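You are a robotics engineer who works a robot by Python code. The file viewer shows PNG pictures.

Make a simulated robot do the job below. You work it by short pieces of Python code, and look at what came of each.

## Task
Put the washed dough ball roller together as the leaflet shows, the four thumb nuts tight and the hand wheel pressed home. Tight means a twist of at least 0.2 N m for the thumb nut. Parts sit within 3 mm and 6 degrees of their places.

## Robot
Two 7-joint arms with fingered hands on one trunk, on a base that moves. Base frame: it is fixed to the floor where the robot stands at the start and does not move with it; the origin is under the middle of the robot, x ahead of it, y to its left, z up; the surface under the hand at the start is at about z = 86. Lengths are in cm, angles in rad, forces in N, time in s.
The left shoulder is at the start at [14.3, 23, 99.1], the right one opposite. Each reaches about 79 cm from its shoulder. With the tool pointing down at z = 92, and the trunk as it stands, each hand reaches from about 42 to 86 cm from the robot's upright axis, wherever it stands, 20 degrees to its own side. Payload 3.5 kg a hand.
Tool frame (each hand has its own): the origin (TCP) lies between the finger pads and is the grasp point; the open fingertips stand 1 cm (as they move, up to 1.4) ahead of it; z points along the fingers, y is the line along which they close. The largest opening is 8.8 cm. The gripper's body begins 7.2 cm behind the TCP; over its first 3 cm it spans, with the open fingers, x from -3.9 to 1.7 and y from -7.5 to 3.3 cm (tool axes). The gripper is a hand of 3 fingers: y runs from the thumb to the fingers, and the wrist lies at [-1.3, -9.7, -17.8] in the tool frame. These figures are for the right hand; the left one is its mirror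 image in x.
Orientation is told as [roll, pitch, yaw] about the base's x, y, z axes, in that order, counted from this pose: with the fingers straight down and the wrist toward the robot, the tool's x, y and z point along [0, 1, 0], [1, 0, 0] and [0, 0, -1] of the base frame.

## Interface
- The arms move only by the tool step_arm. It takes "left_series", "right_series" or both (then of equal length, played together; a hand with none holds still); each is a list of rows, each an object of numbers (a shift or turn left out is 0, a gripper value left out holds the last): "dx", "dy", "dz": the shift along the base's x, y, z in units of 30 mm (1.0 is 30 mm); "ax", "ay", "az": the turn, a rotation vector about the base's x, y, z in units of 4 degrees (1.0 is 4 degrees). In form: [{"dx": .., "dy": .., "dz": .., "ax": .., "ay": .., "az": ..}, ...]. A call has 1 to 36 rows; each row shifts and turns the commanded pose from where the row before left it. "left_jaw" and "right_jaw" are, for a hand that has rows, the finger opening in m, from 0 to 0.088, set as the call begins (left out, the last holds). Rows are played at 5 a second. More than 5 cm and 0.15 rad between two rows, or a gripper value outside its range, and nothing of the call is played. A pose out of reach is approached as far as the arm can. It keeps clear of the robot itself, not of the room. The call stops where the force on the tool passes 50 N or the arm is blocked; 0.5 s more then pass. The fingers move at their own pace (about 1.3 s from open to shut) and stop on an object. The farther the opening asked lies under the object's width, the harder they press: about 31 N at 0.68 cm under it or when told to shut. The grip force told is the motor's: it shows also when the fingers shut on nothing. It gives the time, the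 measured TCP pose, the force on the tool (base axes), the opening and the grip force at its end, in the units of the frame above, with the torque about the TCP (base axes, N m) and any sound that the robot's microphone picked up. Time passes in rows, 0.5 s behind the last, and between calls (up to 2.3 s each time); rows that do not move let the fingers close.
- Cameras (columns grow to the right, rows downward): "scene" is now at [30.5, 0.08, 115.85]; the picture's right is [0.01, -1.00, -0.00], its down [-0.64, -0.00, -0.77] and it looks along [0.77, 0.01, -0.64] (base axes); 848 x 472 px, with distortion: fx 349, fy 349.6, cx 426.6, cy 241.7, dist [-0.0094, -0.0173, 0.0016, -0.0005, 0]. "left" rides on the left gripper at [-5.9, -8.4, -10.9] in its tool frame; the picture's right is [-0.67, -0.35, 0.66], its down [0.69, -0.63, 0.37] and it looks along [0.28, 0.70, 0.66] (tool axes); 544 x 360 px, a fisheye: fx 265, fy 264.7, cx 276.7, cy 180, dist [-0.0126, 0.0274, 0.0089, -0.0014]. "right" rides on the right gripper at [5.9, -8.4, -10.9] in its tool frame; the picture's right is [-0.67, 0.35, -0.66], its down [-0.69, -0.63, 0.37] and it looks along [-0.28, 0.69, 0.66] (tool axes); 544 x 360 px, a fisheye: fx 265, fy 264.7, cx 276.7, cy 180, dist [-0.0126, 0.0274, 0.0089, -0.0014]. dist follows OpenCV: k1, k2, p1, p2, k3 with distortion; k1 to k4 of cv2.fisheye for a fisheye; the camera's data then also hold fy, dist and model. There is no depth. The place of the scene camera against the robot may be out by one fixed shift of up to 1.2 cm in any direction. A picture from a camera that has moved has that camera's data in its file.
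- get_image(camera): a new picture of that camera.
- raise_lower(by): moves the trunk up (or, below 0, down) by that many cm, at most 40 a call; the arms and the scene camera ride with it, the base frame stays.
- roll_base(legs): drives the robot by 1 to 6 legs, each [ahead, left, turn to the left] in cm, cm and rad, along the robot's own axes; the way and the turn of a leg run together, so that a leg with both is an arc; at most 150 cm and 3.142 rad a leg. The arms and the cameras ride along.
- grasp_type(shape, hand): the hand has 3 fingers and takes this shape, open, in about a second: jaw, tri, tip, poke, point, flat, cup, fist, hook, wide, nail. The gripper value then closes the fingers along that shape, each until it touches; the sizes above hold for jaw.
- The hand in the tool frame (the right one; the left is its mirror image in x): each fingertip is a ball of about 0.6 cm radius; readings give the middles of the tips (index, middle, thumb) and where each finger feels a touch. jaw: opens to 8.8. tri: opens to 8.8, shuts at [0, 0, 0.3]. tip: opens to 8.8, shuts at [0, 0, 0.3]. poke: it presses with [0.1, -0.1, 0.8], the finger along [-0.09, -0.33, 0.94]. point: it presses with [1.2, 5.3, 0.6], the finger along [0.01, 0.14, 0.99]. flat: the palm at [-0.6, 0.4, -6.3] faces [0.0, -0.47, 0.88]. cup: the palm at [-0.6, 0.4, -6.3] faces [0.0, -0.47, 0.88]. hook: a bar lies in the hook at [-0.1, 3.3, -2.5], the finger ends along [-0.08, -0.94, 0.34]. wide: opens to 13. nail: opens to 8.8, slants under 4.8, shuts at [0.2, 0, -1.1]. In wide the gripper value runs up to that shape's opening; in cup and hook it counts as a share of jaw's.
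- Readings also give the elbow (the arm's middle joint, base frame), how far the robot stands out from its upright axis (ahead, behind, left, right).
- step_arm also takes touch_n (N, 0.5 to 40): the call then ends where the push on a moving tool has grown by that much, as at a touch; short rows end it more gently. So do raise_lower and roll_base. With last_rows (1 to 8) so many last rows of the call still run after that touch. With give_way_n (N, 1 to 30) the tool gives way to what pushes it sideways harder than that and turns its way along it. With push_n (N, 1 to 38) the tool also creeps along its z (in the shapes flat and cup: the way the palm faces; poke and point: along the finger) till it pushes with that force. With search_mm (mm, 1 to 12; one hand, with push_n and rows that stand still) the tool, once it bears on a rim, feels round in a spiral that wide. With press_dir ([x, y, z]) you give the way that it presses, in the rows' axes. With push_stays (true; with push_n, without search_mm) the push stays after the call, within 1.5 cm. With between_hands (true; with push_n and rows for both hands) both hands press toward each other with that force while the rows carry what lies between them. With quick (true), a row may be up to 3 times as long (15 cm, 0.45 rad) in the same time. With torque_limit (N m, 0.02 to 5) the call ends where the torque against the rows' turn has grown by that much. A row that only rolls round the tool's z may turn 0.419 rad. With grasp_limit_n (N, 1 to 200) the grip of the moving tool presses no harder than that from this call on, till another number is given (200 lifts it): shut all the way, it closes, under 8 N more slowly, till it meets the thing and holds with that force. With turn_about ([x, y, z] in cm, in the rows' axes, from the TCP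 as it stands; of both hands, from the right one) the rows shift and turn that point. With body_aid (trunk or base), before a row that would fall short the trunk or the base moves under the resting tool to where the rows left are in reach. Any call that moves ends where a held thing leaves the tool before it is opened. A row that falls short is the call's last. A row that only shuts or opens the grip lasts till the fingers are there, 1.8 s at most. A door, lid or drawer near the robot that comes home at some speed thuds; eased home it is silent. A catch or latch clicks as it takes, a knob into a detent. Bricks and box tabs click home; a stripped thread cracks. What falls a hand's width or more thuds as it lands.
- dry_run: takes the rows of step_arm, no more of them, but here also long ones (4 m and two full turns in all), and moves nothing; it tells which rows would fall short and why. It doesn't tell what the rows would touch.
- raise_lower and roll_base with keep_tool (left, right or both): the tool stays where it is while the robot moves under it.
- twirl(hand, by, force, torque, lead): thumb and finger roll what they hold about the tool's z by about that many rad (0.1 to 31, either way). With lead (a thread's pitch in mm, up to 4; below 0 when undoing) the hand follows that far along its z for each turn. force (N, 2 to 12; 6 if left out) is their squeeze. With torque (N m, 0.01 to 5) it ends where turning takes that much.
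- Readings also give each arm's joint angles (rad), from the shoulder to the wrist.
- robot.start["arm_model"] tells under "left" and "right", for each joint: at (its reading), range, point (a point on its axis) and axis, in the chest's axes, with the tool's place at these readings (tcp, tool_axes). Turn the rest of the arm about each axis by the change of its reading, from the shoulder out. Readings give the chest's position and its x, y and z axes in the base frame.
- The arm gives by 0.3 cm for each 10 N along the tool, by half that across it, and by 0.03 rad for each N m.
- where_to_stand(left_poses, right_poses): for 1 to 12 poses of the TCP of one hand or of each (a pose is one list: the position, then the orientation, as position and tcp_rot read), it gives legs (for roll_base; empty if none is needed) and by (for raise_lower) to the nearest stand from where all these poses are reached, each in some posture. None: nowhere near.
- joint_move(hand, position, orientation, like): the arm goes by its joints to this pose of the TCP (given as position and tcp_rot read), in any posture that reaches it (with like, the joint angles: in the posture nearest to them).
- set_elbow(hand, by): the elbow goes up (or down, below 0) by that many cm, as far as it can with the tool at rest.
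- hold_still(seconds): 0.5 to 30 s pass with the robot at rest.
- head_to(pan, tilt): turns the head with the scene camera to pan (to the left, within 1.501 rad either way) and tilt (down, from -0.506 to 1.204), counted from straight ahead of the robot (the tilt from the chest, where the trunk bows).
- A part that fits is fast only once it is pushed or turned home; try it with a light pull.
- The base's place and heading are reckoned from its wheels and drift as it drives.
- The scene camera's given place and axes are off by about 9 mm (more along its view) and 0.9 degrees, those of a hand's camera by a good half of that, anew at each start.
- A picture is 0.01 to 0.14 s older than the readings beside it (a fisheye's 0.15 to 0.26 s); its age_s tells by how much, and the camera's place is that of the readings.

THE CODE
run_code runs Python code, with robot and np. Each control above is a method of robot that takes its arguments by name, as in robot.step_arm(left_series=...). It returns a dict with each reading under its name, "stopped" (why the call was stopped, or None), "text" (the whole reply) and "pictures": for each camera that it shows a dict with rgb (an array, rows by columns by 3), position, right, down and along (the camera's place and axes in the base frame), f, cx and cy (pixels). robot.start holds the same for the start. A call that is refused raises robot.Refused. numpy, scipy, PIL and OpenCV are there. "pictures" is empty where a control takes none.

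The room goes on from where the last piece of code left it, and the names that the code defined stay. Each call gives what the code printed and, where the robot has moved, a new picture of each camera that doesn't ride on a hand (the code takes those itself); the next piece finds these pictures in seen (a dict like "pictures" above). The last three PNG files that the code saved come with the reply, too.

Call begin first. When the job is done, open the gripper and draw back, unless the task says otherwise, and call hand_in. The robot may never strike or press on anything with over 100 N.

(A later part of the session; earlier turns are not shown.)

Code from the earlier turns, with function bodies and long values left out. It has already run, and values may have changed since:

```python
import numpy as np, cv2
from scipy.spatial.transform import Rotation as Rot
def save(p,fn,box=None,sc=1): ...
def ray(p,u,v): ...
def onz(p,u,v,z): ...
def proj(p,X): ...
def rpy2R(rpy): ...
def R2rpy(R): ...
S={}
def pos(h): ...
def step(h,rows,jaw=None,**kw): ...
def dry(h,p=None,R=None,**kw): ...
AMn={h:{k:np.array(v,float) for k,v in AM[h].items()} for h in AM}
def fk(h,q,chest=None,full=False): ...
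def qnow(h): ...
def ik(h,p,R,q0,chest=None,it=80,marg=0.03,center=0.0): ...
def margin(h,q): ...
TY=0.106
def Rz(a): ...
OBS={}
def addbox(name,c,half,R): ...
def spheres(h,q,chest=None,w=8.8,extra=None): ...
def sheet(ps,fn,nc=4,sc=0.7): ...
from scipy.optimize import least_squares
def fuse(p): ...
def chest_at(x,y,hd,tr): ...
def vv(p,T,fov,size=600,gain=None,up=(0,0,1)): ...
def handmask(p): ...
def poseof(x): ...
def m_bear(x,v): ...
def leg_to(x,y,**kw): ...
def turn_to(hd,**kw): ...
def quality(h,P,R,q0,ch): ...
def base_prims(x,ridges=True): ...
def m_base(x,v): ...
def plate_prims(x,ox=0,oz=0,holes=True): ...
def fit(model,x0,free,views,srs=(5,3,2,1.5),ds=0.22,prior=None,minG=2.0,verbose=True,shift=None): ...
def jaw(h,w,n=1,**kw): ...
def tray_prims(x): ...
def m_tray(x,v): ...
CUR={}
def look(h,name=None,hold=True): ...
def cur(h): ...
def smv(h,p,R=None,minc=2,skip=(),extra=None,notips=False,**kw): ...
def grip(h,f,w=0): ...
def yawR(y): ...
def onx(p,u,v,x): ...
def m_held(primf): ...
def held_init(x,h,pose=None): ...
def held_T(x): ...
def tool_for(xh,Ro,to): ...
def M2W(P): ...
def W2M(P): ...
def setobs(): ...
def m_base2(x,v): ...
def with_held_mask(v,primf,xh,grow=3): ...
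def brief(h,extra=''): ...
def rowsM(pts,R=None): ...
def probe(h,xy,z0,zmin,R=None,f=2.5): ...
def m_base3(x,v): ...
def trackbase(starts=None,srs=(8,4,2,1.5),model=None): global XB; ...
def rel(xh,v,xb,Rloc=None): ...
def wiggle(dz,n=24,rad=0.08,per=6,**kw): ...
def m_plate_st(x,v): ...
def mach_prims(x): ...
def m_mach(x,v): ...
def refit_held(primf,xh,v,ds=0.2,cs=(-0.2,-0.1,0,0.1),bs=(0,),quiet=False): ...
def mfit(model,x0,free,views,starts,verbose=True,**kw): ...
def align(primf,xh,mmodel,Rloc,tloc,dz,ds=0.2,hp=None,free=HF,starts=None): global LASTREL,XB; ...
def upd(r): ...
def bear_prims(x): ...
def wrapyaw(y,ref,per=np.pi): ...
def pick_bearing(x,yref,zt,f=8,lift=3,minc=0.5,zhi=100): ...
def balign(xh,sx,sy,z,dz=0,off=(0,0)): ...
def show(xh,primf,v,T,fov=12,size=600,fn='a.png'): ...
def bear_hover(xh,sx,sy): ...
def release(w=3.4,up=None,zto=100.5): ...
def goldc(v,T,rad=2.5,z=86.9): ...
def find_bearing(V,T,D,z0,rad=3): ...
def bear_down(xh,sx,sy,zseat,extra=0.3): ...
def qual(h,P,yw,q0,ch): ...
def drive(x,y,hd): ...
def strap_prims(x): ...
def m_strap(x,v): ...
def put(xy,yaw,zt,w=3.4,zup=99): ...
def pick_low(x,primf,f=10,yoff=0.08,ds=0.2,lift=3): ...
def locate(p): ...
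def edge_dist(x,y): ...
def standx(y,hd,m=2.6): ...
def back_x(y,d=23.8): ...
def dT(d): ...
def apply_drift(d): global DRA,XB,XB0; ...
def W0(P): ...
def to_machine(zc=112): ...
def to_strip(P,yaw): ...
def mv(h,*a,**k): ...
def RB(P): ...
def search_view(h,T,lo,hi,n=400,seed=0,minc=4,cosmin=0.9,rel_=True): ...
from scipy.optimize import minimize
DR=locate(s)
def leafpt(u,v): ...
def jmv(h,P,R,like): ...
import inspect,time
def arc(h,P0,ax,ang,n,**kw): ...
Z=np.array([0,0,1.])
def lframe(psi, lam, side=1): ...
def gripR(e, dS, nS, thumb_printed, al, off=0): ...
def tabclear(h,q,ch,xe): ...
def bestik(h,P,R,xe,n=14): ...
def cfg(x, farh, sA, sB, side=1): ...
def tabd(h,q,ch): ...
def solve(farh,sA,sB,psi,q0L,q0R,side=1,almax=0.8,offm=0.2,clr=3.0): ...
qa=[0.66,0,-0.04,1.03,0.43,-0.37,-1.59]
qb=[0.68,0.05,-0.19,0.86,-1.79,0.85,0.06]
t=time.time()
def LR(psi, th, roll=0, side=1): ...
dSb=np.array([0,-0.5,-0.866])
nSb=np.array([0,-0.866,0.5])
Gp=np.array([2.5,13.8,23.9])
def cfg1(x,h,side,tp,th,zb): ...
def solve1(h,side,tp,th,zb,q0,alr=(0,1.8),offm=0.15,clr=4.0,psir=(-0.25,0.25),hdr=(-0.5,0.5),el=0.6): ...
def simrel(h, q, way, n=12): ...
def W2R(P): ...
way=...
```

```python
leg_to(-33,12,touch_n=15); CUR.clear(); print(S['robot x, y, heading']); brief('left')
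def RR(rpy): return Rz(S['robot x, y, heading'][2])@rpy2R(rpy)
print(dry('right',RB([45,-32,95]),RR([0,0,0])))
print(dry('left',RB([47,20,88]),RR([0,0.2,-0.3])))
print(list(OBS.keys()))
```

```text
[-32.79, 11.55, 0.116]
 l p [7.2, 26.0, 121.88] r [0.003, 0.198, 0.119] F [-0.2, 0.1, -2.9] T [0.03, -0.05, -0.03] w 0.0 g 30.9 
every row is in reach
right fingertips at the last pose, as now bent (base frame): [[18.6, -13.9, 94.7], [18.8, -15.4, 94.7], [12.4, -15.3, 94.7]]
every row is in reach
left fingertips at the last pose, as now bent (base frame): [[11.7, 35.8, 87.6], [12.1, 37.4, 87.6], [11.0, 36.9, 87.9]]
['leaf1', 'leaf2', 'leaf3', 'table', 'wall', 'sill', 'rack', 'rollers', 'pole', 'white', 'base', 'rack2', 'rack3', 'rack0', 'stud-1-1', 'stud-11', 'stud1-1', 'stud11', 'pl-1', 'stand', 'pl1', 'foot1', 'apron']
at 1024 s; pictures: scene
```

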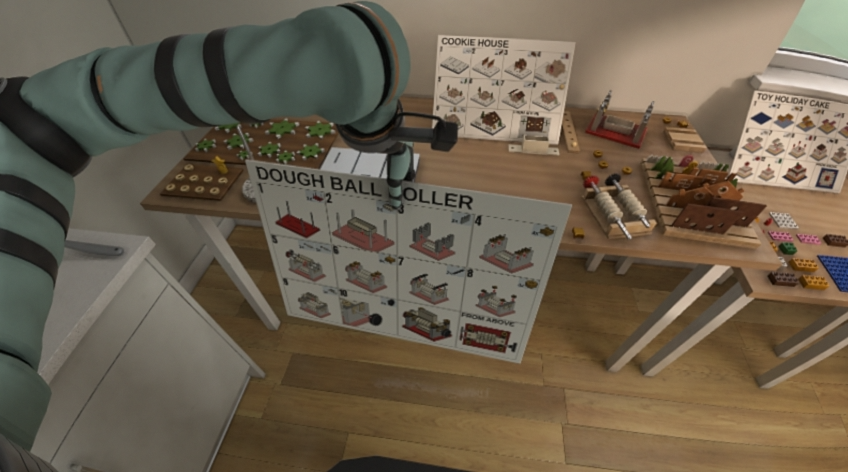

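```python
mv('right',RB([45,-32,95]),RR([0,0,0]),sp=2.5); print(qnow('right'))
mv('left',RB([46,20,88]),RR([0,0.2,-0.05]),sp=1.5); print(qnow('left'),S['left_fingertips'])
upd(robot.head_to(pan=0.2,tilt=1.1))
p=look('left'); save(p,'a.png',sc=1.5)
```

```text
r p [15.52, -14.87, 95.2] r [0.003, 0.001, 0.115] F [0.3, -0.5, 0.5] T [-0.01, -0.01, 0.03] w 4.93 g 0.1 
[ 0.21  0.89 -0.4   1.88  0.89 -1.29  0.99]
 l p [10.35, 36.64, 88.04] r [-0.003, 0.203, 0.065] F [-0.4, 1.1, -3.5] T [-0.06, 0.0, 0.03] w 0.0 g 30.5 
[ 0.74  0.81 -1.16  1.61  0.97 -1.2   1.38] [[-0.67, 0.43, 0.24], [0.85, 0.39, 0.19], [0.01, -0.53, 0.28]]
at 1037 s; pictures: scene, a.png
```

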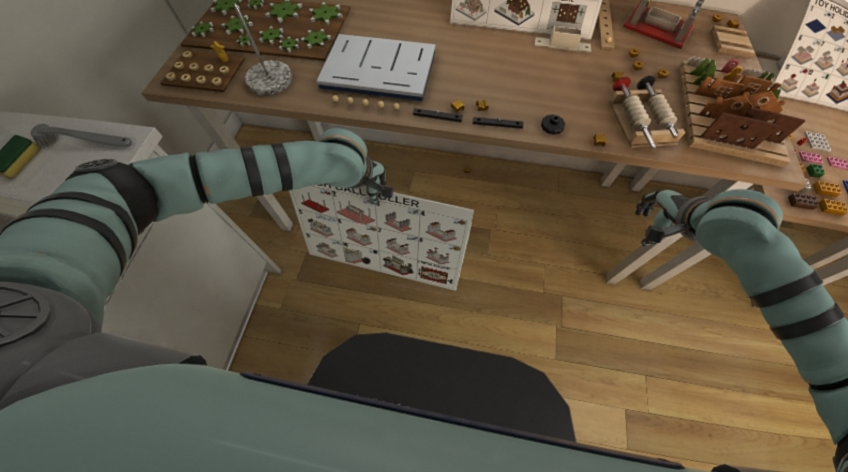

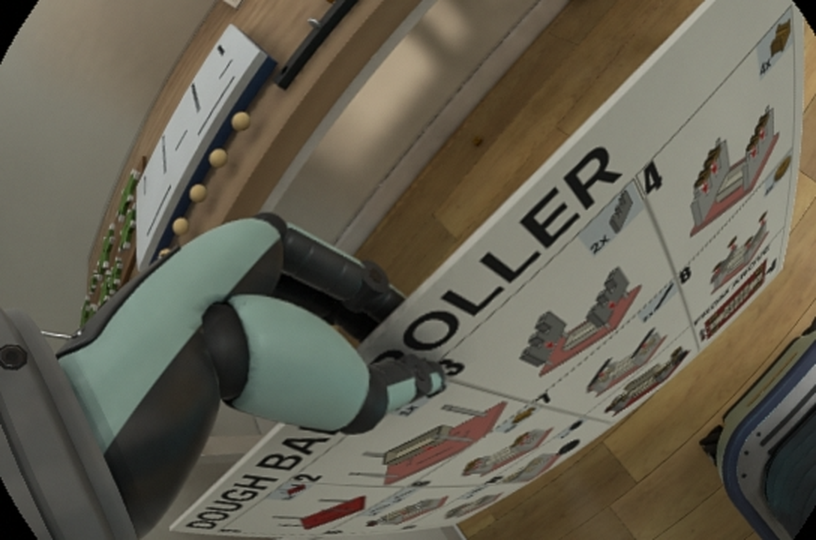

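```python
print(OBS['table'],OBS['apron'])
print(onz(p,478/1.5,141/1.5,0.8))
r=upd(robot.raise_lower(by=-20,touch_n=15)); CUR.clear(); brief('left'); brief('right'); print(S['trunk travel left (down, up)'],qnow('left'),qnow('right'))
r=upd(robot.raise_lower(by=float(S['trunk travel left (down, up)'][0])+0.3,touch_n=15)); CUR.clear(); brief('left'); brief('right'); print(S['trunk travel left (down, up)'],qnow('left'),qnow('right'),S['chest position'],S['stands out'])
upd(robot.head_to(pan=0.2,tilt=0.45))
p=look('left'); pr=look('right'); sheet([p,pr],'a.png',nc=2,sc=1.4)
```

```text
(array([73.67, 29.34, 83.8 ]), array([36. , 80.5,  2. ]), array([[ 0.99, -0.12,  0.  ],
       [ 0.12,  0.99,  0.  ],
       [ 0.  ,  0.  ,  1.  ]])) (array([73.67, 29.34, 79.8 ]), array([36. , 80.5,  5. ]), array([[ 0.99, -0.12,  0.  ],
       [ 0.12,  0.99,  0.  ],
       [ 0.  ,  0.  ,  1.  ]]))
[92.04 28.84  0.8 ]
 l p [10.5, 36.64, 68.09] r [-0.003, 0.202, 0.065] F [0.4, 0.8, -2.3] T [0.0, 0.03, 0.01] w 0.0 g 30.9 
 r p [15.55, -14.88, 75.12] r [0.003, -0.001, 0.114] F [-0.3, -0.3, 0.2] T [0.01, 0.0, -0.01] w 4.93 g 0.0 
[-19.2, 26.2] [ 0.57  0.8  -0.79  1.85  0.9  -1.46  1.34] [ 0.17  0.96 -0.28  2.08  0.87 -1.32  1.07]
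 l p [10.53, 36.72, 49.09] r [-0.001, 0.202, 0.065] F [-0.7, 0.3, -2.4] T [0.04, -0.06, 0.01] w 0.0 g 30.9 
 r p [15.5, -14.85, 56.2] r [0.003, -0.001, 0.114] F [0.5, 0.0, 0.0] T [0.01, -0.01, -0.02] w 4.93 g 0.1 
[-0.3, 45.1] [ 0.52  0.78 -0.43  2.3   0.92 -1.86  1.42] [ 0.04  1.13  0.09  2.47  0.91 -1.37  1.25] [-20.38, 13.1, 88.9] [51.0, 25.7, 50.3, 59.1]
at 1065 s; pictures: scene, a.png
```

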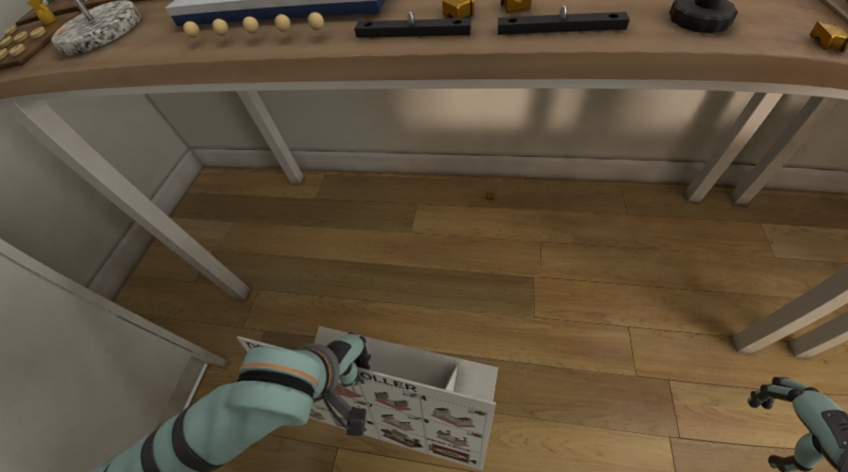

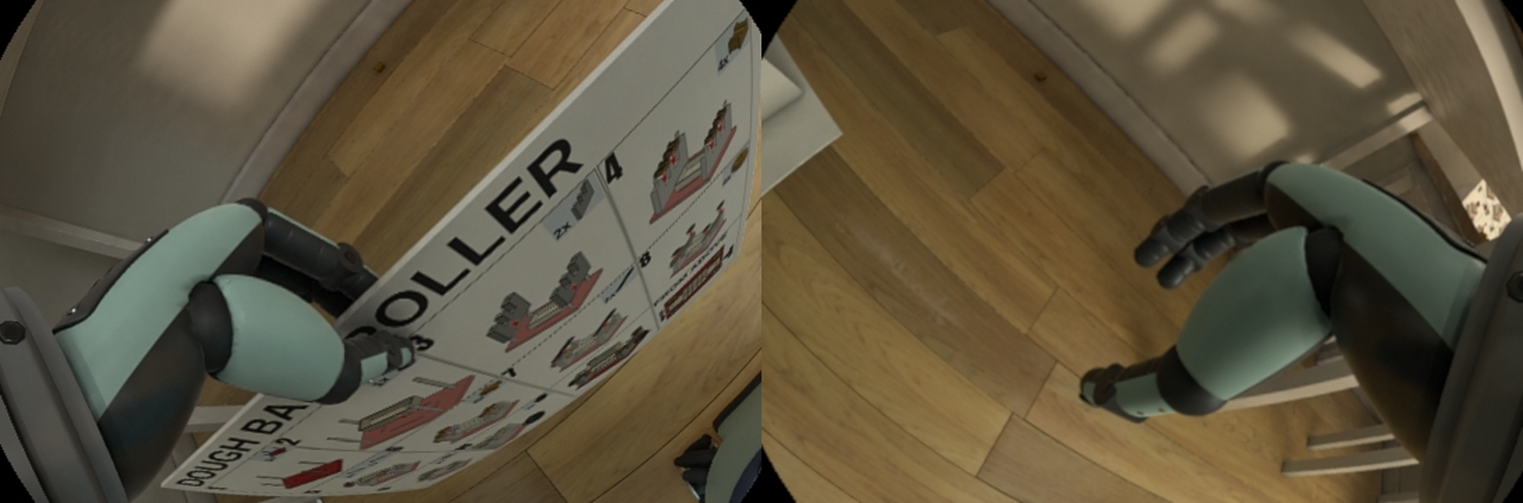

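```python
ps=look('scene')
T=np.array([92.5,28.5,0.8])
V=[vv(a,T,24,400) for a in (ps,p,pr)]
sheet(V,'a.png',nc=3,sc=1.2)
for a,uv in ((ps,(490,196)),(p,(381/1.4,67/1.4)),(pr,(1040/1.4-544,76/1.4))): print(onz(a,*uv,0.8),a['position'])
# view of the underside
save(vv(pr,[42,-15,80],70,700),'b.png')
```

```text
[92.64 29.17  0.8 ] [  2.09  17.06 103.79]
[91.62 28.74  0.8 ] [ 5.56 30.   61.06]
[92.71 28.83  0.8 ] [  7.01 -10.6   66.47]
at 1065 s; pictures: scene, a.png, b.png
```

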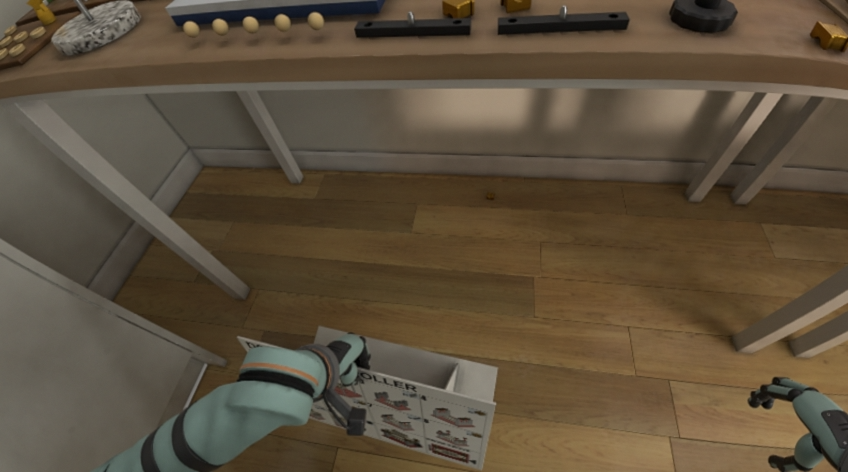

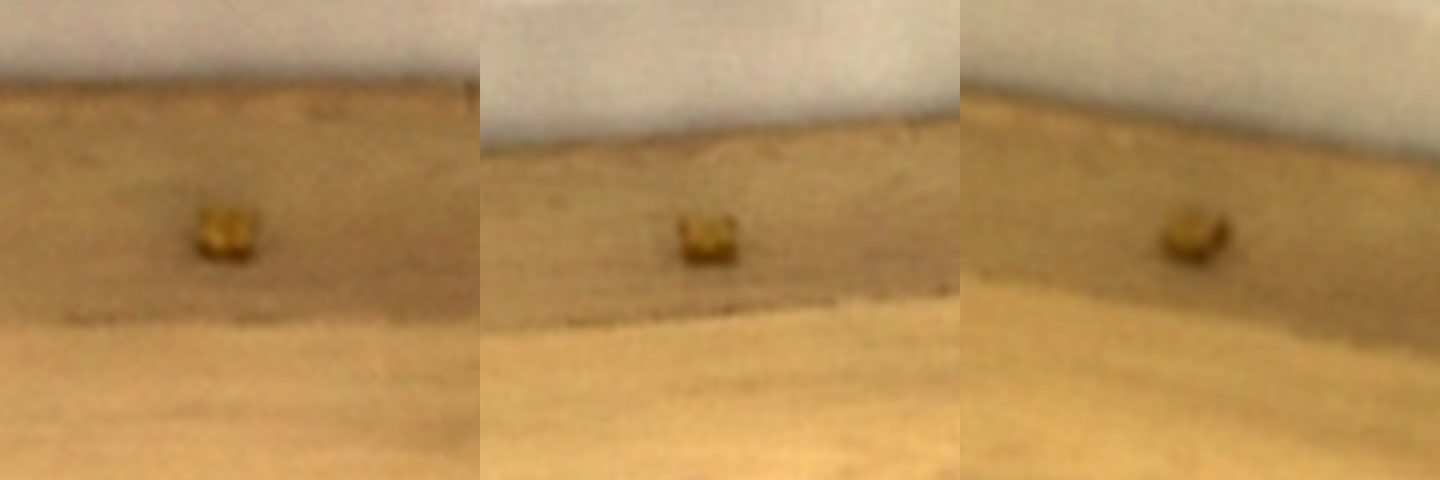

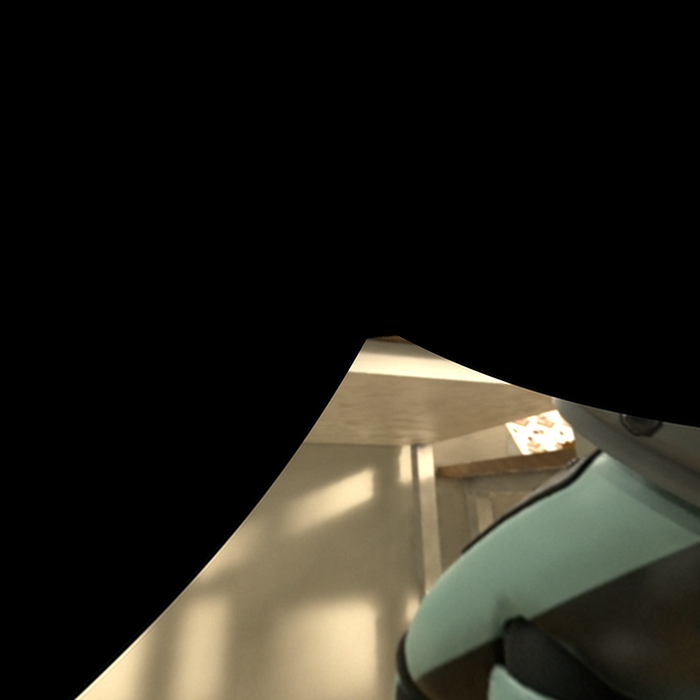

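```python
TYc=TY+DR[2]; print(TYc)
U=np.array([np.cos(TYc),np.sin(TYc),0]); Vv=np.array([-np.sin(TYc),np.cos(TYc),0])
save(ps,'a.png',box=(300,20,560,120),sc=5)
Vb=vv(pr,[42,-15,80],70,700)
def uz(obs):
    A=[];b=[]
    for p_,u,v in obs:
        d=ray(p_,u,v); o=np.array(p_['position']); n=np.array([-d[2],d@U]); A.append(n); b.append(n@[o@U,o[2]])
    return np.linalg.lstsq(np.array(A),np.array(b),rcond=None)[0]
print('apron',uz([(ps,424,91),(Vb,400,376)]))
for u,v in ((424,52),(100,71),(750,56)):
    X=onz(ps,u,v,86.03); print(X,X@U,edge_dist(*X[:2]))
print('bearing u',np.array([92.3,28.9,0])@U)
for u,v in ((424,178),(600,181),(250,168)):
    X=onz(ps,u,v,0); print('skirt',X,X@U)
```

```text
0.11669469050598692
apron [43.14 78.65]
[35.19 28.93 86.03] 38.322347434612524 0.7018273208272743
[29.05 68.51 86.03] 36.831478871758286 2.1944797050475406
[38.09  0.02 86.03] 37.83189122879028 1.1928703565558278
bearing u 95.03708582941768
skirt [97.93 57.52  0.  ] 103.96515713069705
skirt [108.96 -10.44   0.  ] 107.00299350269998
skirt [ 89.69 139.15   0.  ] 105.28367947066852
at 1065 s; pictures: a.png
```

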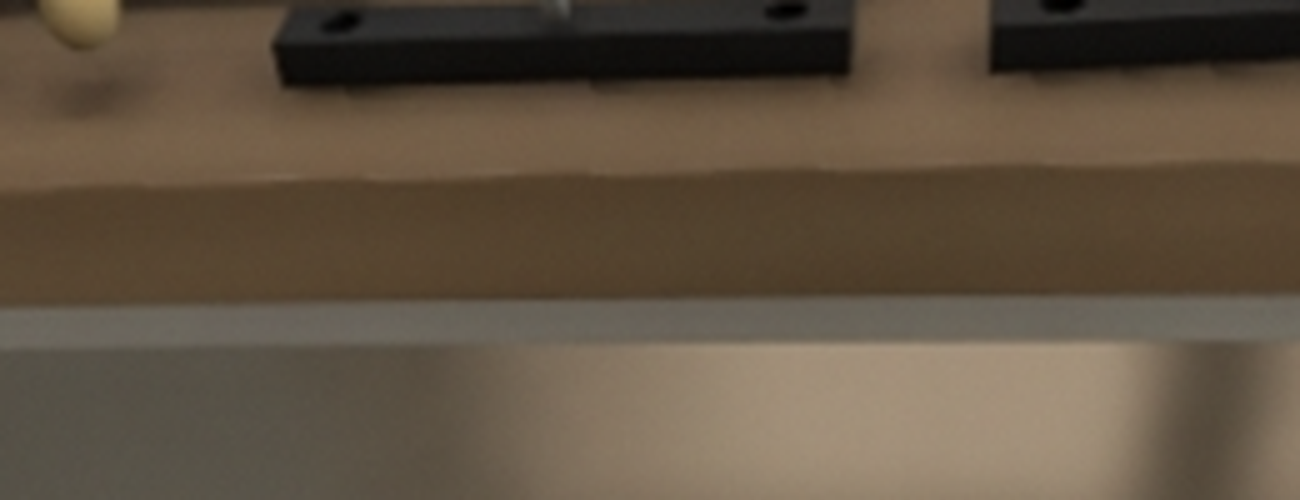

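```python
print('base corner rel',W2R(onz(p,678/1.4,462/1.4,5)),W2R(onz(p,700/1.4,440/1.4,20)))
UE=37.7
addbox('apron',U*(UE+5.2+30)+Vv*20+Z*81,[30,80,2.3],Rz(TYc))
for n in('leaf1','foot1'): OBS.pop(n,None)
print([ (n,OBS[n][0]) for n in('leaf2','leaf3')])
print(dry('left',RB([53,30,42]),RR([0,0.2,-1.27])))
mv('left',RB([53,26,46]),RR([0,0.2,-0.4]),sp=1.2,asp=0.04,touch_n=10)
mv('left',RB([53,30,40]),RR([0,0.2,-1.27]),sp=1.2,asp=0.04,touch_n=10); print(qnow('left'),S['left_fingertips'])
upd(robot.head_to(pan=0.35,tilt=0.8))
p=look('left'); pr=look('right'); sheet([p,pr],'a.png',nc=2,sc=1.4)
```

```text
base corner rel [21.03 18.67  5.  ] [26.43 14.33 20.  ]
[('leaf2', array([88.47, 19.77, 99.1 ])), ('leaf3', array([105.37, -84.2 ,  87.75]))]
every row is in reach
left fingertips at the last pose, as now bent (base frame): [[15.8, 46.9, 41.8], [17.3, 47.4, 41.7], [16.2, 48.0, 42.0]]
 l p [16.76, 43.49, 45.91] r [-0.006, 0.196, -0.288] F [-0.3, -0.1, -2.2] T [0.0, -0.03, -0.04] w 0.0 g 31.1 
 l p [16.42, 47.37, 40.12] r [0.002, 0.191, -1.161] F [-0.6, 0.1, -2.8] T [0.02, -0.01, 0.0] w 0.0 g 31.1 
[ 0.71  0.99 -0.49  1.55  1.65 -1.19 -0.64] [[-0.67, 0.43, 0.24], [0.89, 0.42, 0.34], [0.08, -0.5, 0.18]]
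at 1077 s; pictures: scene, a.png
```

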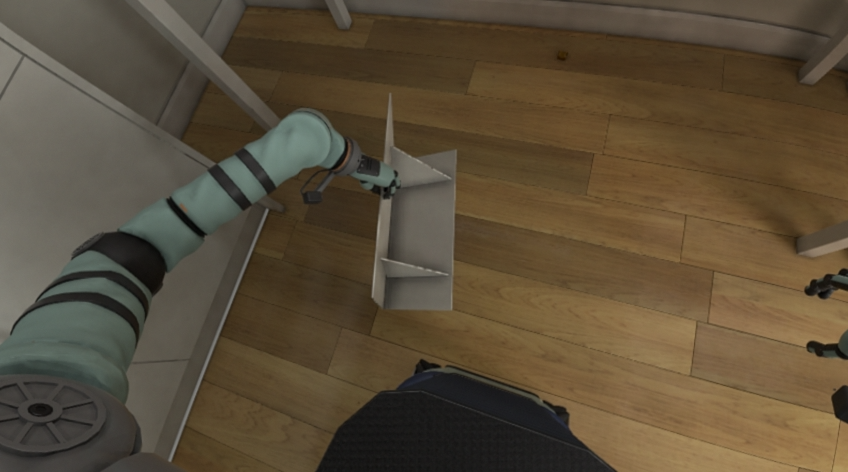

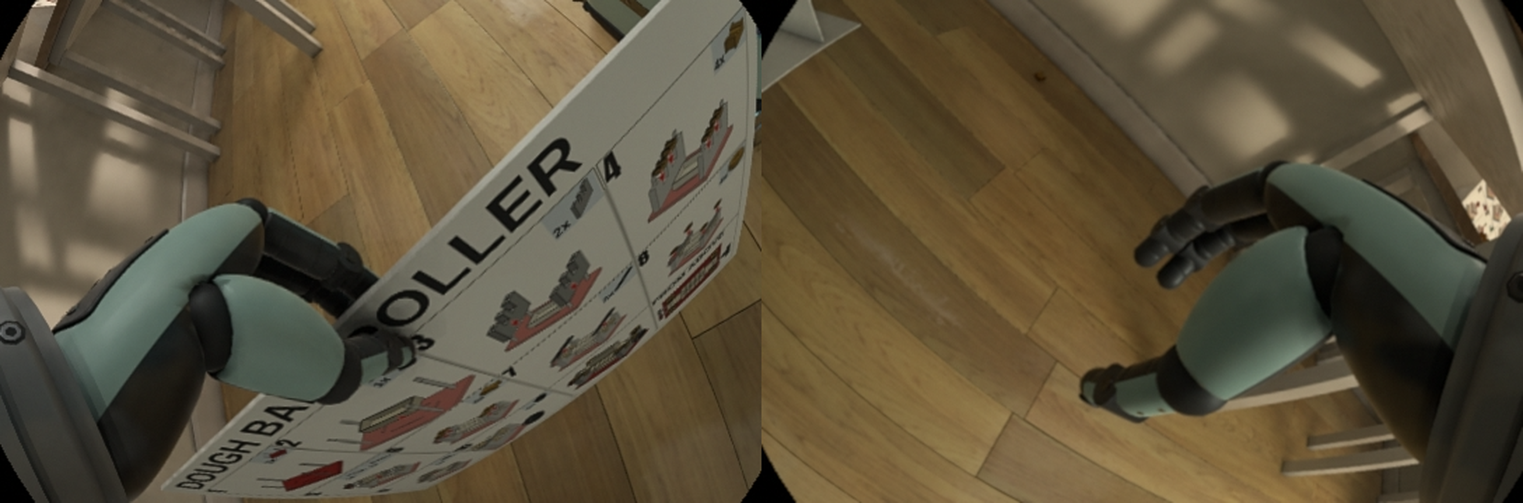

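```python
P,R=cur('left')
mv('left',[P[0],P[1],29.0],sp=1.2,touch_n=6)
for k in range(8):
    mv('left',d=[0,0,-0.3],sp=0.3,quiet=True); upd(robot.hold_still(seconds=0.8)); print(pos('left'),S['left_mean force'])
    if S['left_mean force'][2]>-1.2: break
```

```text
l p [16.39, 47.37, 28.95] r [0.002, 0.191, -1.159] F [-0.3, 0.4, -2.7] T [-0.02, -0.01, -0.02] w 0.0 g 30.8 
[16.26 47.45 28.73] [0.2, -0.16, -2.5]
[16.35 47.41 28.43] [0.1, -0.47, -2.84]
[16.37 47.47 27.97] [-0.12, 0.16, -2.66]
[16.51 47.41 27.77] [-0.12, -0.14, -2.71]
[16.41 47.43 27.37] [-0.23, -0.11, -2.94]
[16.48 47.35 27.06] [0.11, 0.25, -2.94]
[16.25 47.31 26.9 ] [0.31, -0.22, -1.3]
[16.52 47.28 26.79] [0.44, -2.13, 6.98]
at 1093 s; pictures: scene
```

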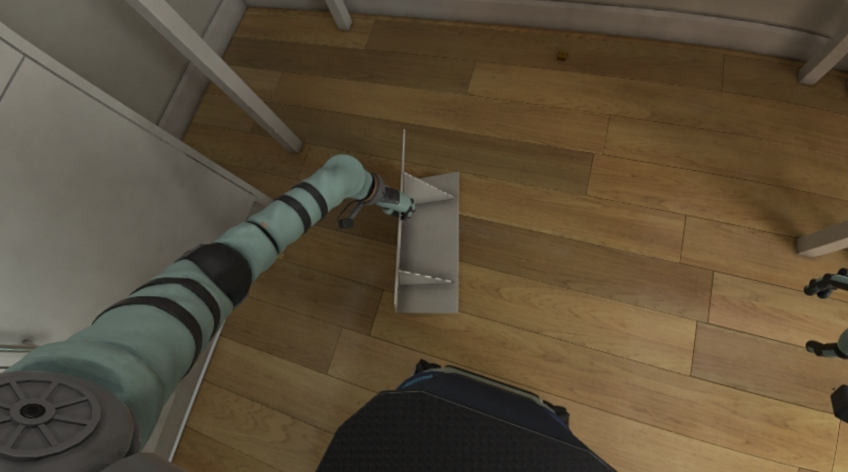

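```python
mv('left',d=[0,0,0.3],sp=0.3)
P,R=cur('left'); yw=R2rpy(R)[2]; eL=np.array([-np.sin(yw),np.cos(yw),0]); nL=np.array([-np.cos(yw),-np.sin(yw),0])
print(P,eL,nL)
Pv=P+nL*5.8; Pv[2]=0
for k,ang in enumerate((0.13,0.12,0.03,0.02,0.02)):
    rows,pe,Re=arc('left',Pv,eL,ang,8 if ang>0.1 else 3)
    r=step('left',rows,touch_n=6); CUR['left']=(pe,Re)
    upd(robot.hold_still(seconds=0.8)); print(pos('left'),S['left_tcp_rot'],S['left_mean force'],r['stopped'])
    if r['stopped'] or (k>=1 and S['left_mean force'][2]>-0.4): break
p=look('left'); save(p,'a.png',sc=1.4)
```

```text
l p [16.47, 47.45, 26.86] r [0.002, 0.195, -1.158] F [0.8, -0.4, -0.7] T [0.01, 0.01, -0.07] w 0.0 g 30.8 
[16.49 47.43 26.9 ] [0.92 0.4  0.  ] [-0.4   0.92  0.  ]
[17.82 44.32 25.97] [-0.002, 0.324, -1.159] [0.38, 0.34, -2.13] None
[18.9  41.42 24.64] [0.001, 0.446, -1.161] [0.39, -0.46, -0.65] None
[19.3  40.89 24.19] [0.0, 0.473, -1.158] [0.32, 0.09, -1.6] None
[19.57 40.56 24.08] [0.0, 0.494, -1.158] [0.15, -1.23, 0.73] stopped in row 3 (left hand): the force on the tool changed by as much as was asked; the commanded pose now lies on the row's line, as far along as the tool got
at 1105 s; pictures: scene, a.png
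```

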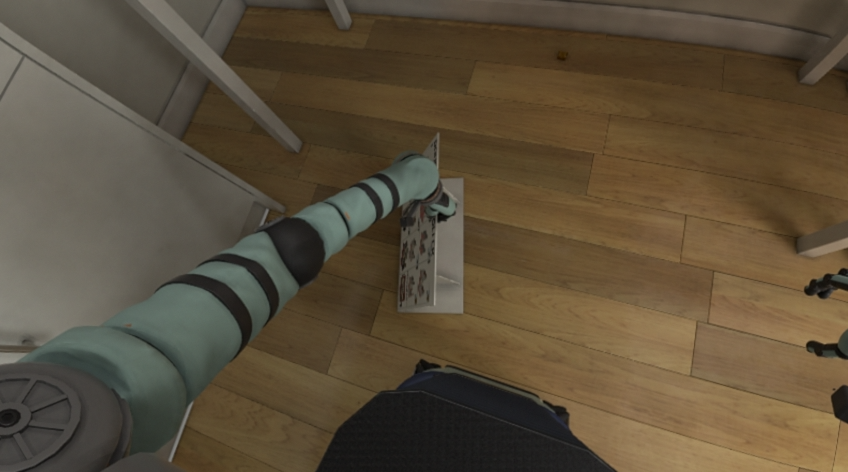

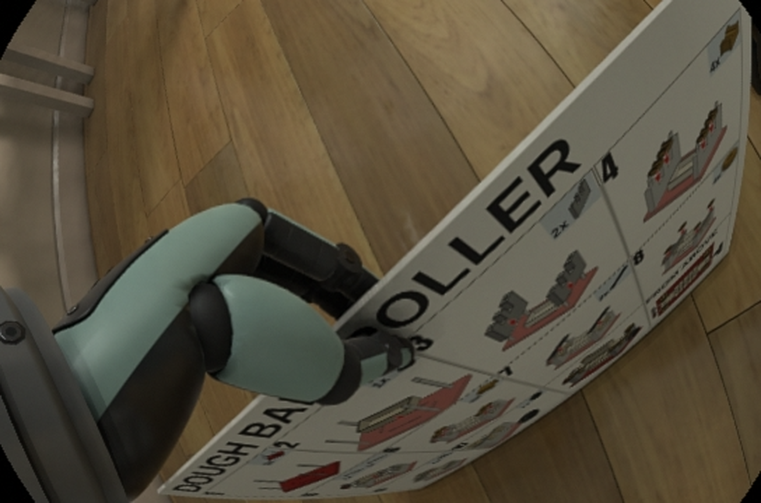

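```python
G0=pos('left').copy()
jaw('left',3.5,n=3); brief('left')
eL,nL,dS,nS=lframe(np.arctan2(eL[1],eL[0]),0.524,1)
mv('left',G0-dS*5.0,sp=1.0)
print(dry('right',RB([46,-22,40]),RR([0,0,1.0])))
mv('right',RB([46,-22,40]),RR([0,0,1.0]),sp=2.5); print(qnow('right'))
pr=look('right'); p=look('left'); ps=look('scene')
save(vv(pr,G0-[0,0,10],70,800),'a.png'); sheet([p,pr],'b.png',nc=2,sc=1.4)
```

```text
l p [19.44, 40.68, 23.9] r [0.0, 0.494, -1.16] F [-0.1, 0.7, 0.1] T [-0.01, 0.0, 0.0] w 3.44 g 0.0 
 l p [20.46, 38.14, 28.31] r [0.0, 0.494, -1.16] F [-0.3, 1.0, -0.3] T [0.0, -0.02, -0.01] w 3.44 g 0.1 
every row is in reach
right fingertips at the last pose, as now bent (base frame): [[16.3, -1.9, 39.8], [17.6, -2.6, 39.8], [14.1, -7.9, 39.8]]
 r p [15.58, -4.96, 39.98] r [0.0, -0.005, 1.117] F [0.5, -0.2, 0.3] T [0.03, 0.02, 0.0] w 4.93 g 0.0 
[ 0.56  1.12 -0.73  1.91  1.13 -0.62 -0.11]
at 1113 s; pictures: scene, a.png, b.png
```

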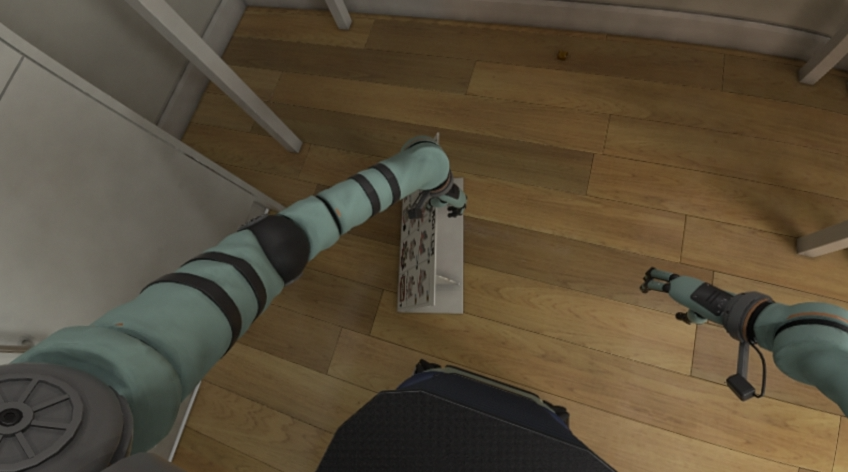

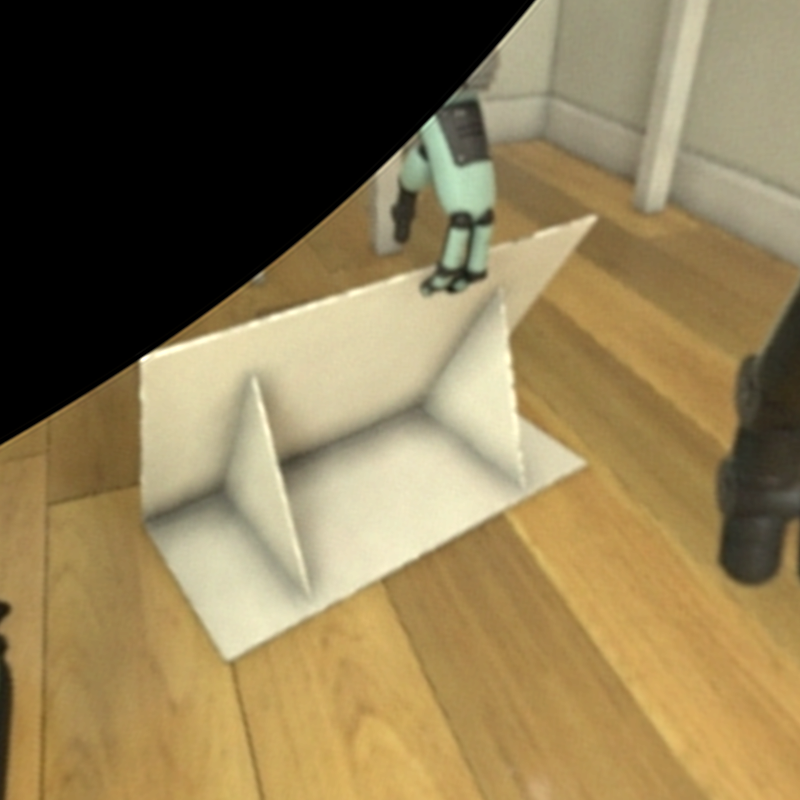

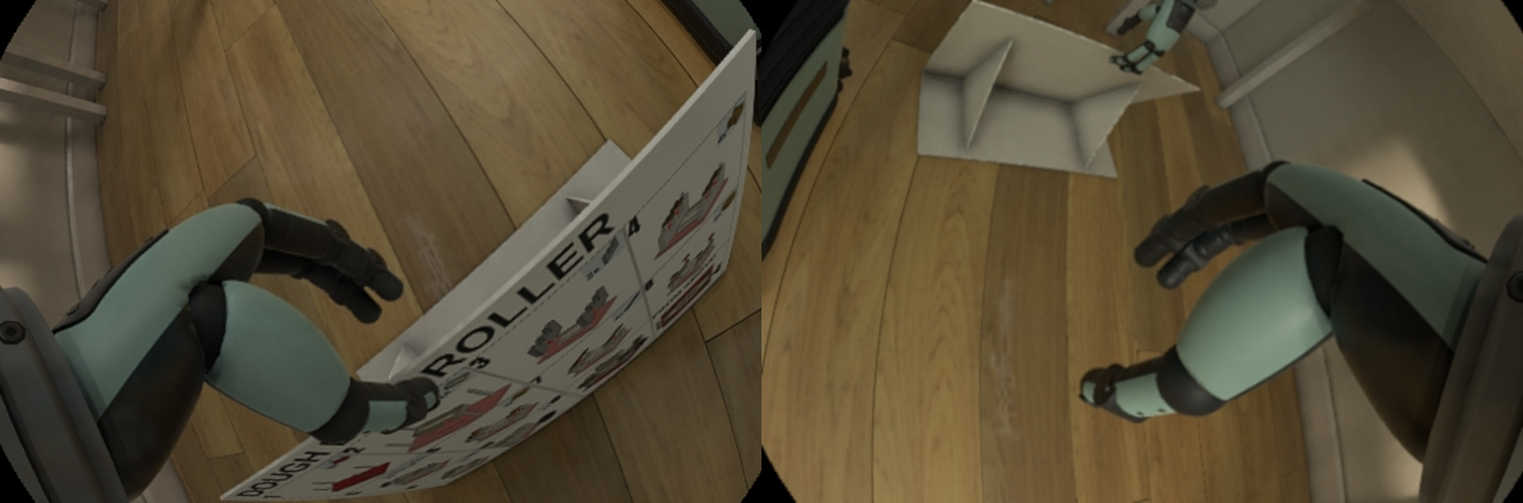

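```python
Vr=vv(pr,G0-[0,0,10],70,800)
def LW(x,P,side=1):
    # x=(X,Y,psi): near vertex on floor, direction ; P=(a,b,c)
    return np.array([x[0],x[1],0])+np.array(P,float)@LR(x[2],0,0,side).T
obs=[(Vr,(0,15,26.3),(142,357)),(Vr,(42,15,26.3),(597,216)),(Vr,(0,19.3,0.2),(230,660)),(Vr,(42,19.3,0.2),(587,462)),
     (p,(0,14.85,26.4),(752/1.4,31/1.4)),(p,(42,14.85,26.4),(222/1.4,497/1.4)),(ps,(0,19.3,0.3),(464,313)),(ps,(42,19.3,0.3),(464,179)),(ps,(0,0,0.3),(398,312)),(ps,(42,15,26.3),(438,133))]
f=lambda x:np.concatenate([(proj(c,LW(x,P))[0]-uv)*(0.3 if c is Vr else 1) for c,P,uv in obs])
r=least_squares(f,[-5,45,0.41]); xl=r.x; print(xl,np.round(r.fun,1))
M=LR(xl[2],0); O=LW(xl,(0,0,0))
def onplane(c,uv,P0,N):
    d=ray(c,*uv);o=np.array(c['position']); return o+d*((P0-o)@N)/(d@N)
for uv in((254,375),(500,287)): print('apex',(onplane(Vr,uv,LW(xl,(0,0.4,0)),M@nSb)-O)@M)
for uv in((310,598),(525,487)): print('foot',(onz(Vr,*uv,0.3)-O)@M)
print('old grip',(G0-O)@M)
```

```text
[-4.93 45.34  0.39] [-0.   1.3 -0.   0.5 -0.7  1.2  0.8  0.7  0.8 -0.6 -1.2  1.7 -0.2 -0.1  0.2 -1.8  0.  -0.4  0.8 -0.6]
apex [ 8.35 12.37 20.72]
apex [33.02 12.52 21.  ]
foot [ 8.57 17.47  0.3 ]
foot [33.73 17.96  0.3 ]
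old grip [20.91 13.65 24.08]
at 1113 s; pictures: none, as the robot has not moved
```

```python
def tabd(h,q,ch):
    C,Rr,N=spheres(h,q,ch,2.0); p,R,pts,ax=fk(h,q,ch,True)
    C=np.vstack([C[-11:],pts[1]]); Rr=np.r_[Rr[-11:],7.5]; o=[]
    for c,half in ((np.array([35,0,84.25]),np.array([35,100,1.75])),(np.array([35,0,81]),np.array([30,100,2.3]))):
        d=np.abs(C-c)-half; o.append(np.linalg.norm(np.maximum(d,0),axis=1)+np.minimum(d.max(1),0)-Rr)
    return np.minimum(*o)
def cfg2(x,s,al,psi):
    bx,hd,off,X,Y=x[7:]; e,n,dS,nS=lframe(psi,0.2,1); P=np.array([X,Y,27.6])
    return chest_at(bx,0,hd,0.3),P,gripR(e,dS,nS,True,al,off),P+e*(42-s)+dS*27.4
def solve2(s,al,psi,q0,hdr=(-0.2,0.2),clr=4.0,el=0.6,offm=0.1,h='left'):
    def eq(x):
        ch,P,R,_=cfg2(x,s,al,psi); p,Rt=fk(h,x[:7],ch); return np.r_[(p-P)/20,Rot.from_matrix(Rt@R.T).as_rotvec()]
    def ineq(x):
        ch=chest_at(x[7],0,x[8],0.3)
        return np.r_[tabd(h,x[:7],ch)-clr,[-(x[7]+24.5*np.cos(x[8])+14*abs(np.sin(x[8])))-4]]/20
    rg=AMn['left']['range']; bq=[(a+0.15,b-0.15) for a,b in rg]; bq[3]=(el,2.3)
    b=bq+[(-60,-20),hdr,(-offm,offm+1e-4),(0,70),(-60,60)]
    x0=np.r_[q0,-32,0,0,35,20]; sc=np.r_[np.ones(7),20,1,1,20,20]
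    r=minimize(lambda y:-cfg2(y*sc,s,al,psi)[3][0]/20,x0/sc,method='SLSQP',bounds=[(l/s_,u/s_) for (l,u),s_ in zip(b,sc)],constraints=[dict(type='eq',fun=lambda y:eq(y*sc)),dict(type='ineq',fun=lambda y:ineq(y*sc))],options=dict(maxiter=100,ftol=1e-4))
    x=r.x*sc; return x,cfg2(x,s,al,psi),np.abs(eq(x)).max()
print(qnow('left'))
for psi in (0.3,0.5,0.7,0.9,1.2):
    x,o,e=solve2(10,0.92,psi,qa,hdr=(0,0.001),offm=0); print(psi,'far',o[3],'P',o[1],round(e,3),x[:7],x[7:10])
```

```text
[ 1.02  0.49 -0.74  0.95  1.18 -1.19 -0.48]
0.3 far [65.53 35.72  0.75] P [36.56 21.06 27.6 ] 0.0 [ 0.9   0.12  0.21  0.62  1.44 -0.34 -2.78] [-30.54   0.     0.  ]
0.5 far [62.31 44.37  0.75] P [36.84 24.25 27.6 ] 0.0 [ 0.9   0.12  0.22  0.62  1.3  -0.16 -2.63] [-30.59   0.     0.  ]
0.7 far [57.45 52.95  0.75] P [36.49 28.17 27.6 ] 0.0 [ 0.91  0.11  0.31  0.61  0.22 -0.04 -1.56] [-30.67   0.     0.  ]
0.9 far [50.7  62.12  0.75] P [35.07 33.67 27.6 ] 0.0 [ 0.95  0.06  0.7   0.6  -0.08 -0.02 -1.51] [-31.13   0.     0.  ]
1.2 far [39.21 63.8   0.75] P [32.69 32.   27.6 ] 0.0 [ 0.98 -0.04  0.73  0.6   1.18  0.36 -2.85] [-31.28   0.     0.  ]
at 1113 s; pictures: none, as the robot has not moved
```

```python
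eL,nL,dS,nS=lframe(xl[2],0.524,1)
G1=LW(xl,(10,13.55,23.85)); R1=gripR(eL,dS,nS,True,0.85,0)
print(G1,R2rpy(R1)); print(dry('left',G1-dS*6,R1))
mv('left',G1-dS*6,R1,sp=1.5,touch_n=5); print(qnow('left'))
mv('left',G1-dS*1.2,R1,sp=0.6,touch_n=2.5)
pr=look('right'); p=look('left')
sheet([vv(pr,G1,30,540),np.pad(p['rgb'],((90,90),(0,0),(0,0)))[:,:540]],'a.png',nc=2,sc=1.3)
```

```text
[ 9.43 36.55 23.85] [ 0.85  0.52 -1.19]
every row is in reach
left fingertips at the last pose, as now bent (base frame): [[10.9, 32.1, 27.1], [12.1, 32.0, 28.2], [9.9, 35.8, 30.2]]
 l p [10.4, 33.72, 29.02] r [0.843, 0.523, -1.192] F [-0.4, 0.2, -0.2] T [0.03, -0.01, 0.02] w 3.44 g 0.0 
[ 0.51  0.56 -0.93  1.59 -0.22 -0.95 -0.07]
 l p [9.43, 36.05, 24.86] r [0.852, 0.522, -1.187] F [-0.4, -0.5, -1.1] T [0.01, 0.02, 0.01] w 3.44 g 0.1
at 1121 s; pictures: scene, a.png
```

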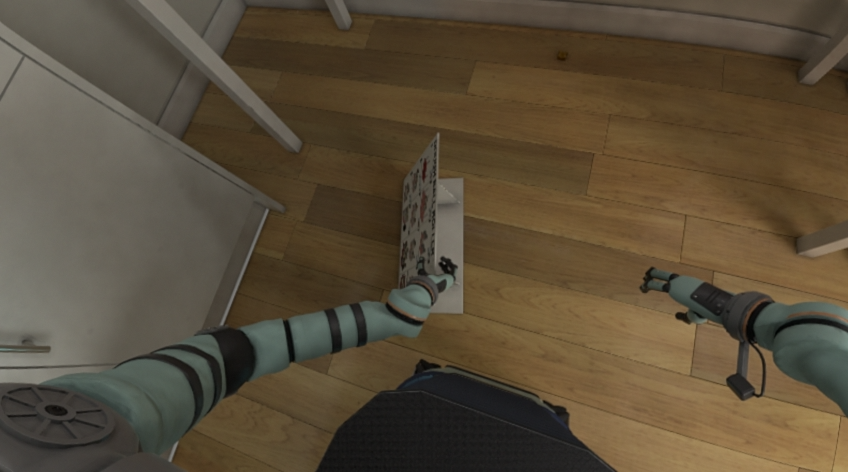

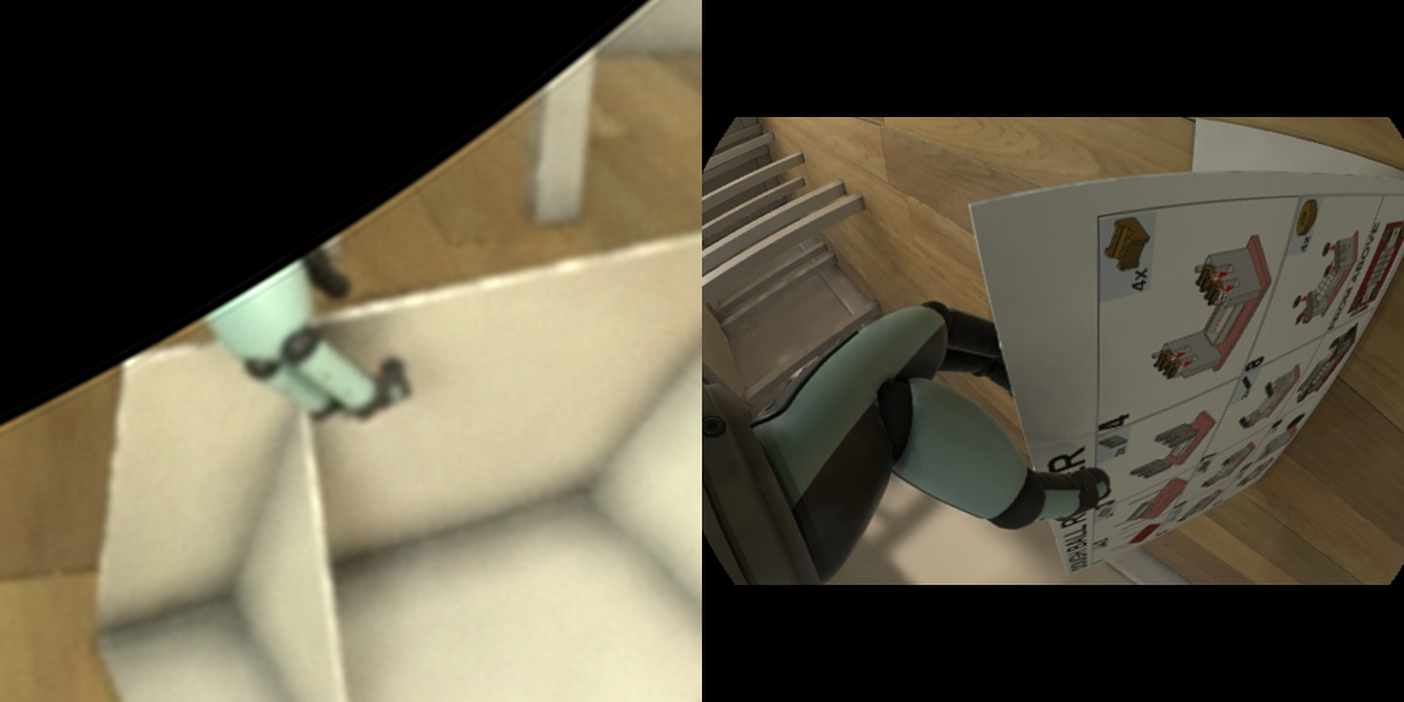

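```python
upd(robot.hold_still(seconds=1.0)); F0=np.array(S['left_mean force']); print(F0)
for dep in np.arange(1.9,4.3,0.3):
    mv('left',G1+dS*(dep-2.7),R1,sp=0.3,quiet=True); upd(robot.hold_still(seconds=0.7)); F=np.array(S['left_mean force'])-F0
    print(round(dep,1),F,S['left_ft_torque'],S['left_touch'])
    if np.linalg.norm(F)>1.3: break
pr=look('right'); p=look('left')
sheet([vv(pr,G1,30,540),np.pad(p['rgb'],((90,90),(0,0),(0,0)))[:,:540]],'a.png',nc=2,sc=1.3)
```

```text
[0.14 0.19 0.07]
Traceback (most recent call last):
  File "code142", line 4, in <module>
    print(round(dep,1),F,S['left_ft_torque'],S['left_touch'])
                                             ~^^^^^^^^^^^^^^
KeyError: 'left_touch'
at 1124 s; pictures: scene
```

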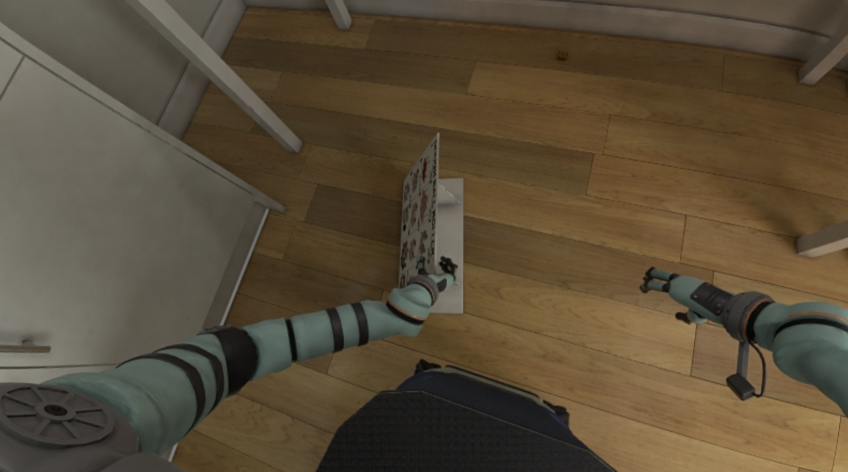

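```python
for dep in np.arange(2.2,4.3,0.3):
    mv('left',G1+dS*(dep-2.7),R1,sp=0.3,quiet=True); upd(robot.hold_still(seconds=0.7)); F=np.array(S['left_mean force'])-F0
    print(round(dep,1),F,S['left_ft_torque'],S.get('left_touch'))
    if np.linalg.norm(F)>1.3: break
pr=look('right'); p=look('left')
sheet([vv(pr,G1,30,540),np.pad(p['rgb'],((90,90),(0,0),(0,0)))[:,:540]],'a.png',nc=2,sc=1.3)
```

```text
2.2 [-0.16 -0.19 -0.2 ] [0.0, 0.0, -0.02] None
2.5 [-0.27 -0.01 -0.06] [0.01, 0.0, 0.01] None
2.8 [-0.07 -0.53 -0.06] [0.02, 0.01, 0.0] None
3.1 [ 0.26 -0.18  0.05] [-0.01, 0.02, 0.01] None
3.4 [-0.4  -0.13 -0.16] [-0.03, 0.0, -0.06] None
3.7 [ 0.01 -0.4   0.3 ] [-0.01, 0.02, 0.04] None
4.0 [ 0.52 -2.04  2.3 ] [-0.06, 0.12, 0.1] None
at 1134 s; pictures: scene, a.png
```

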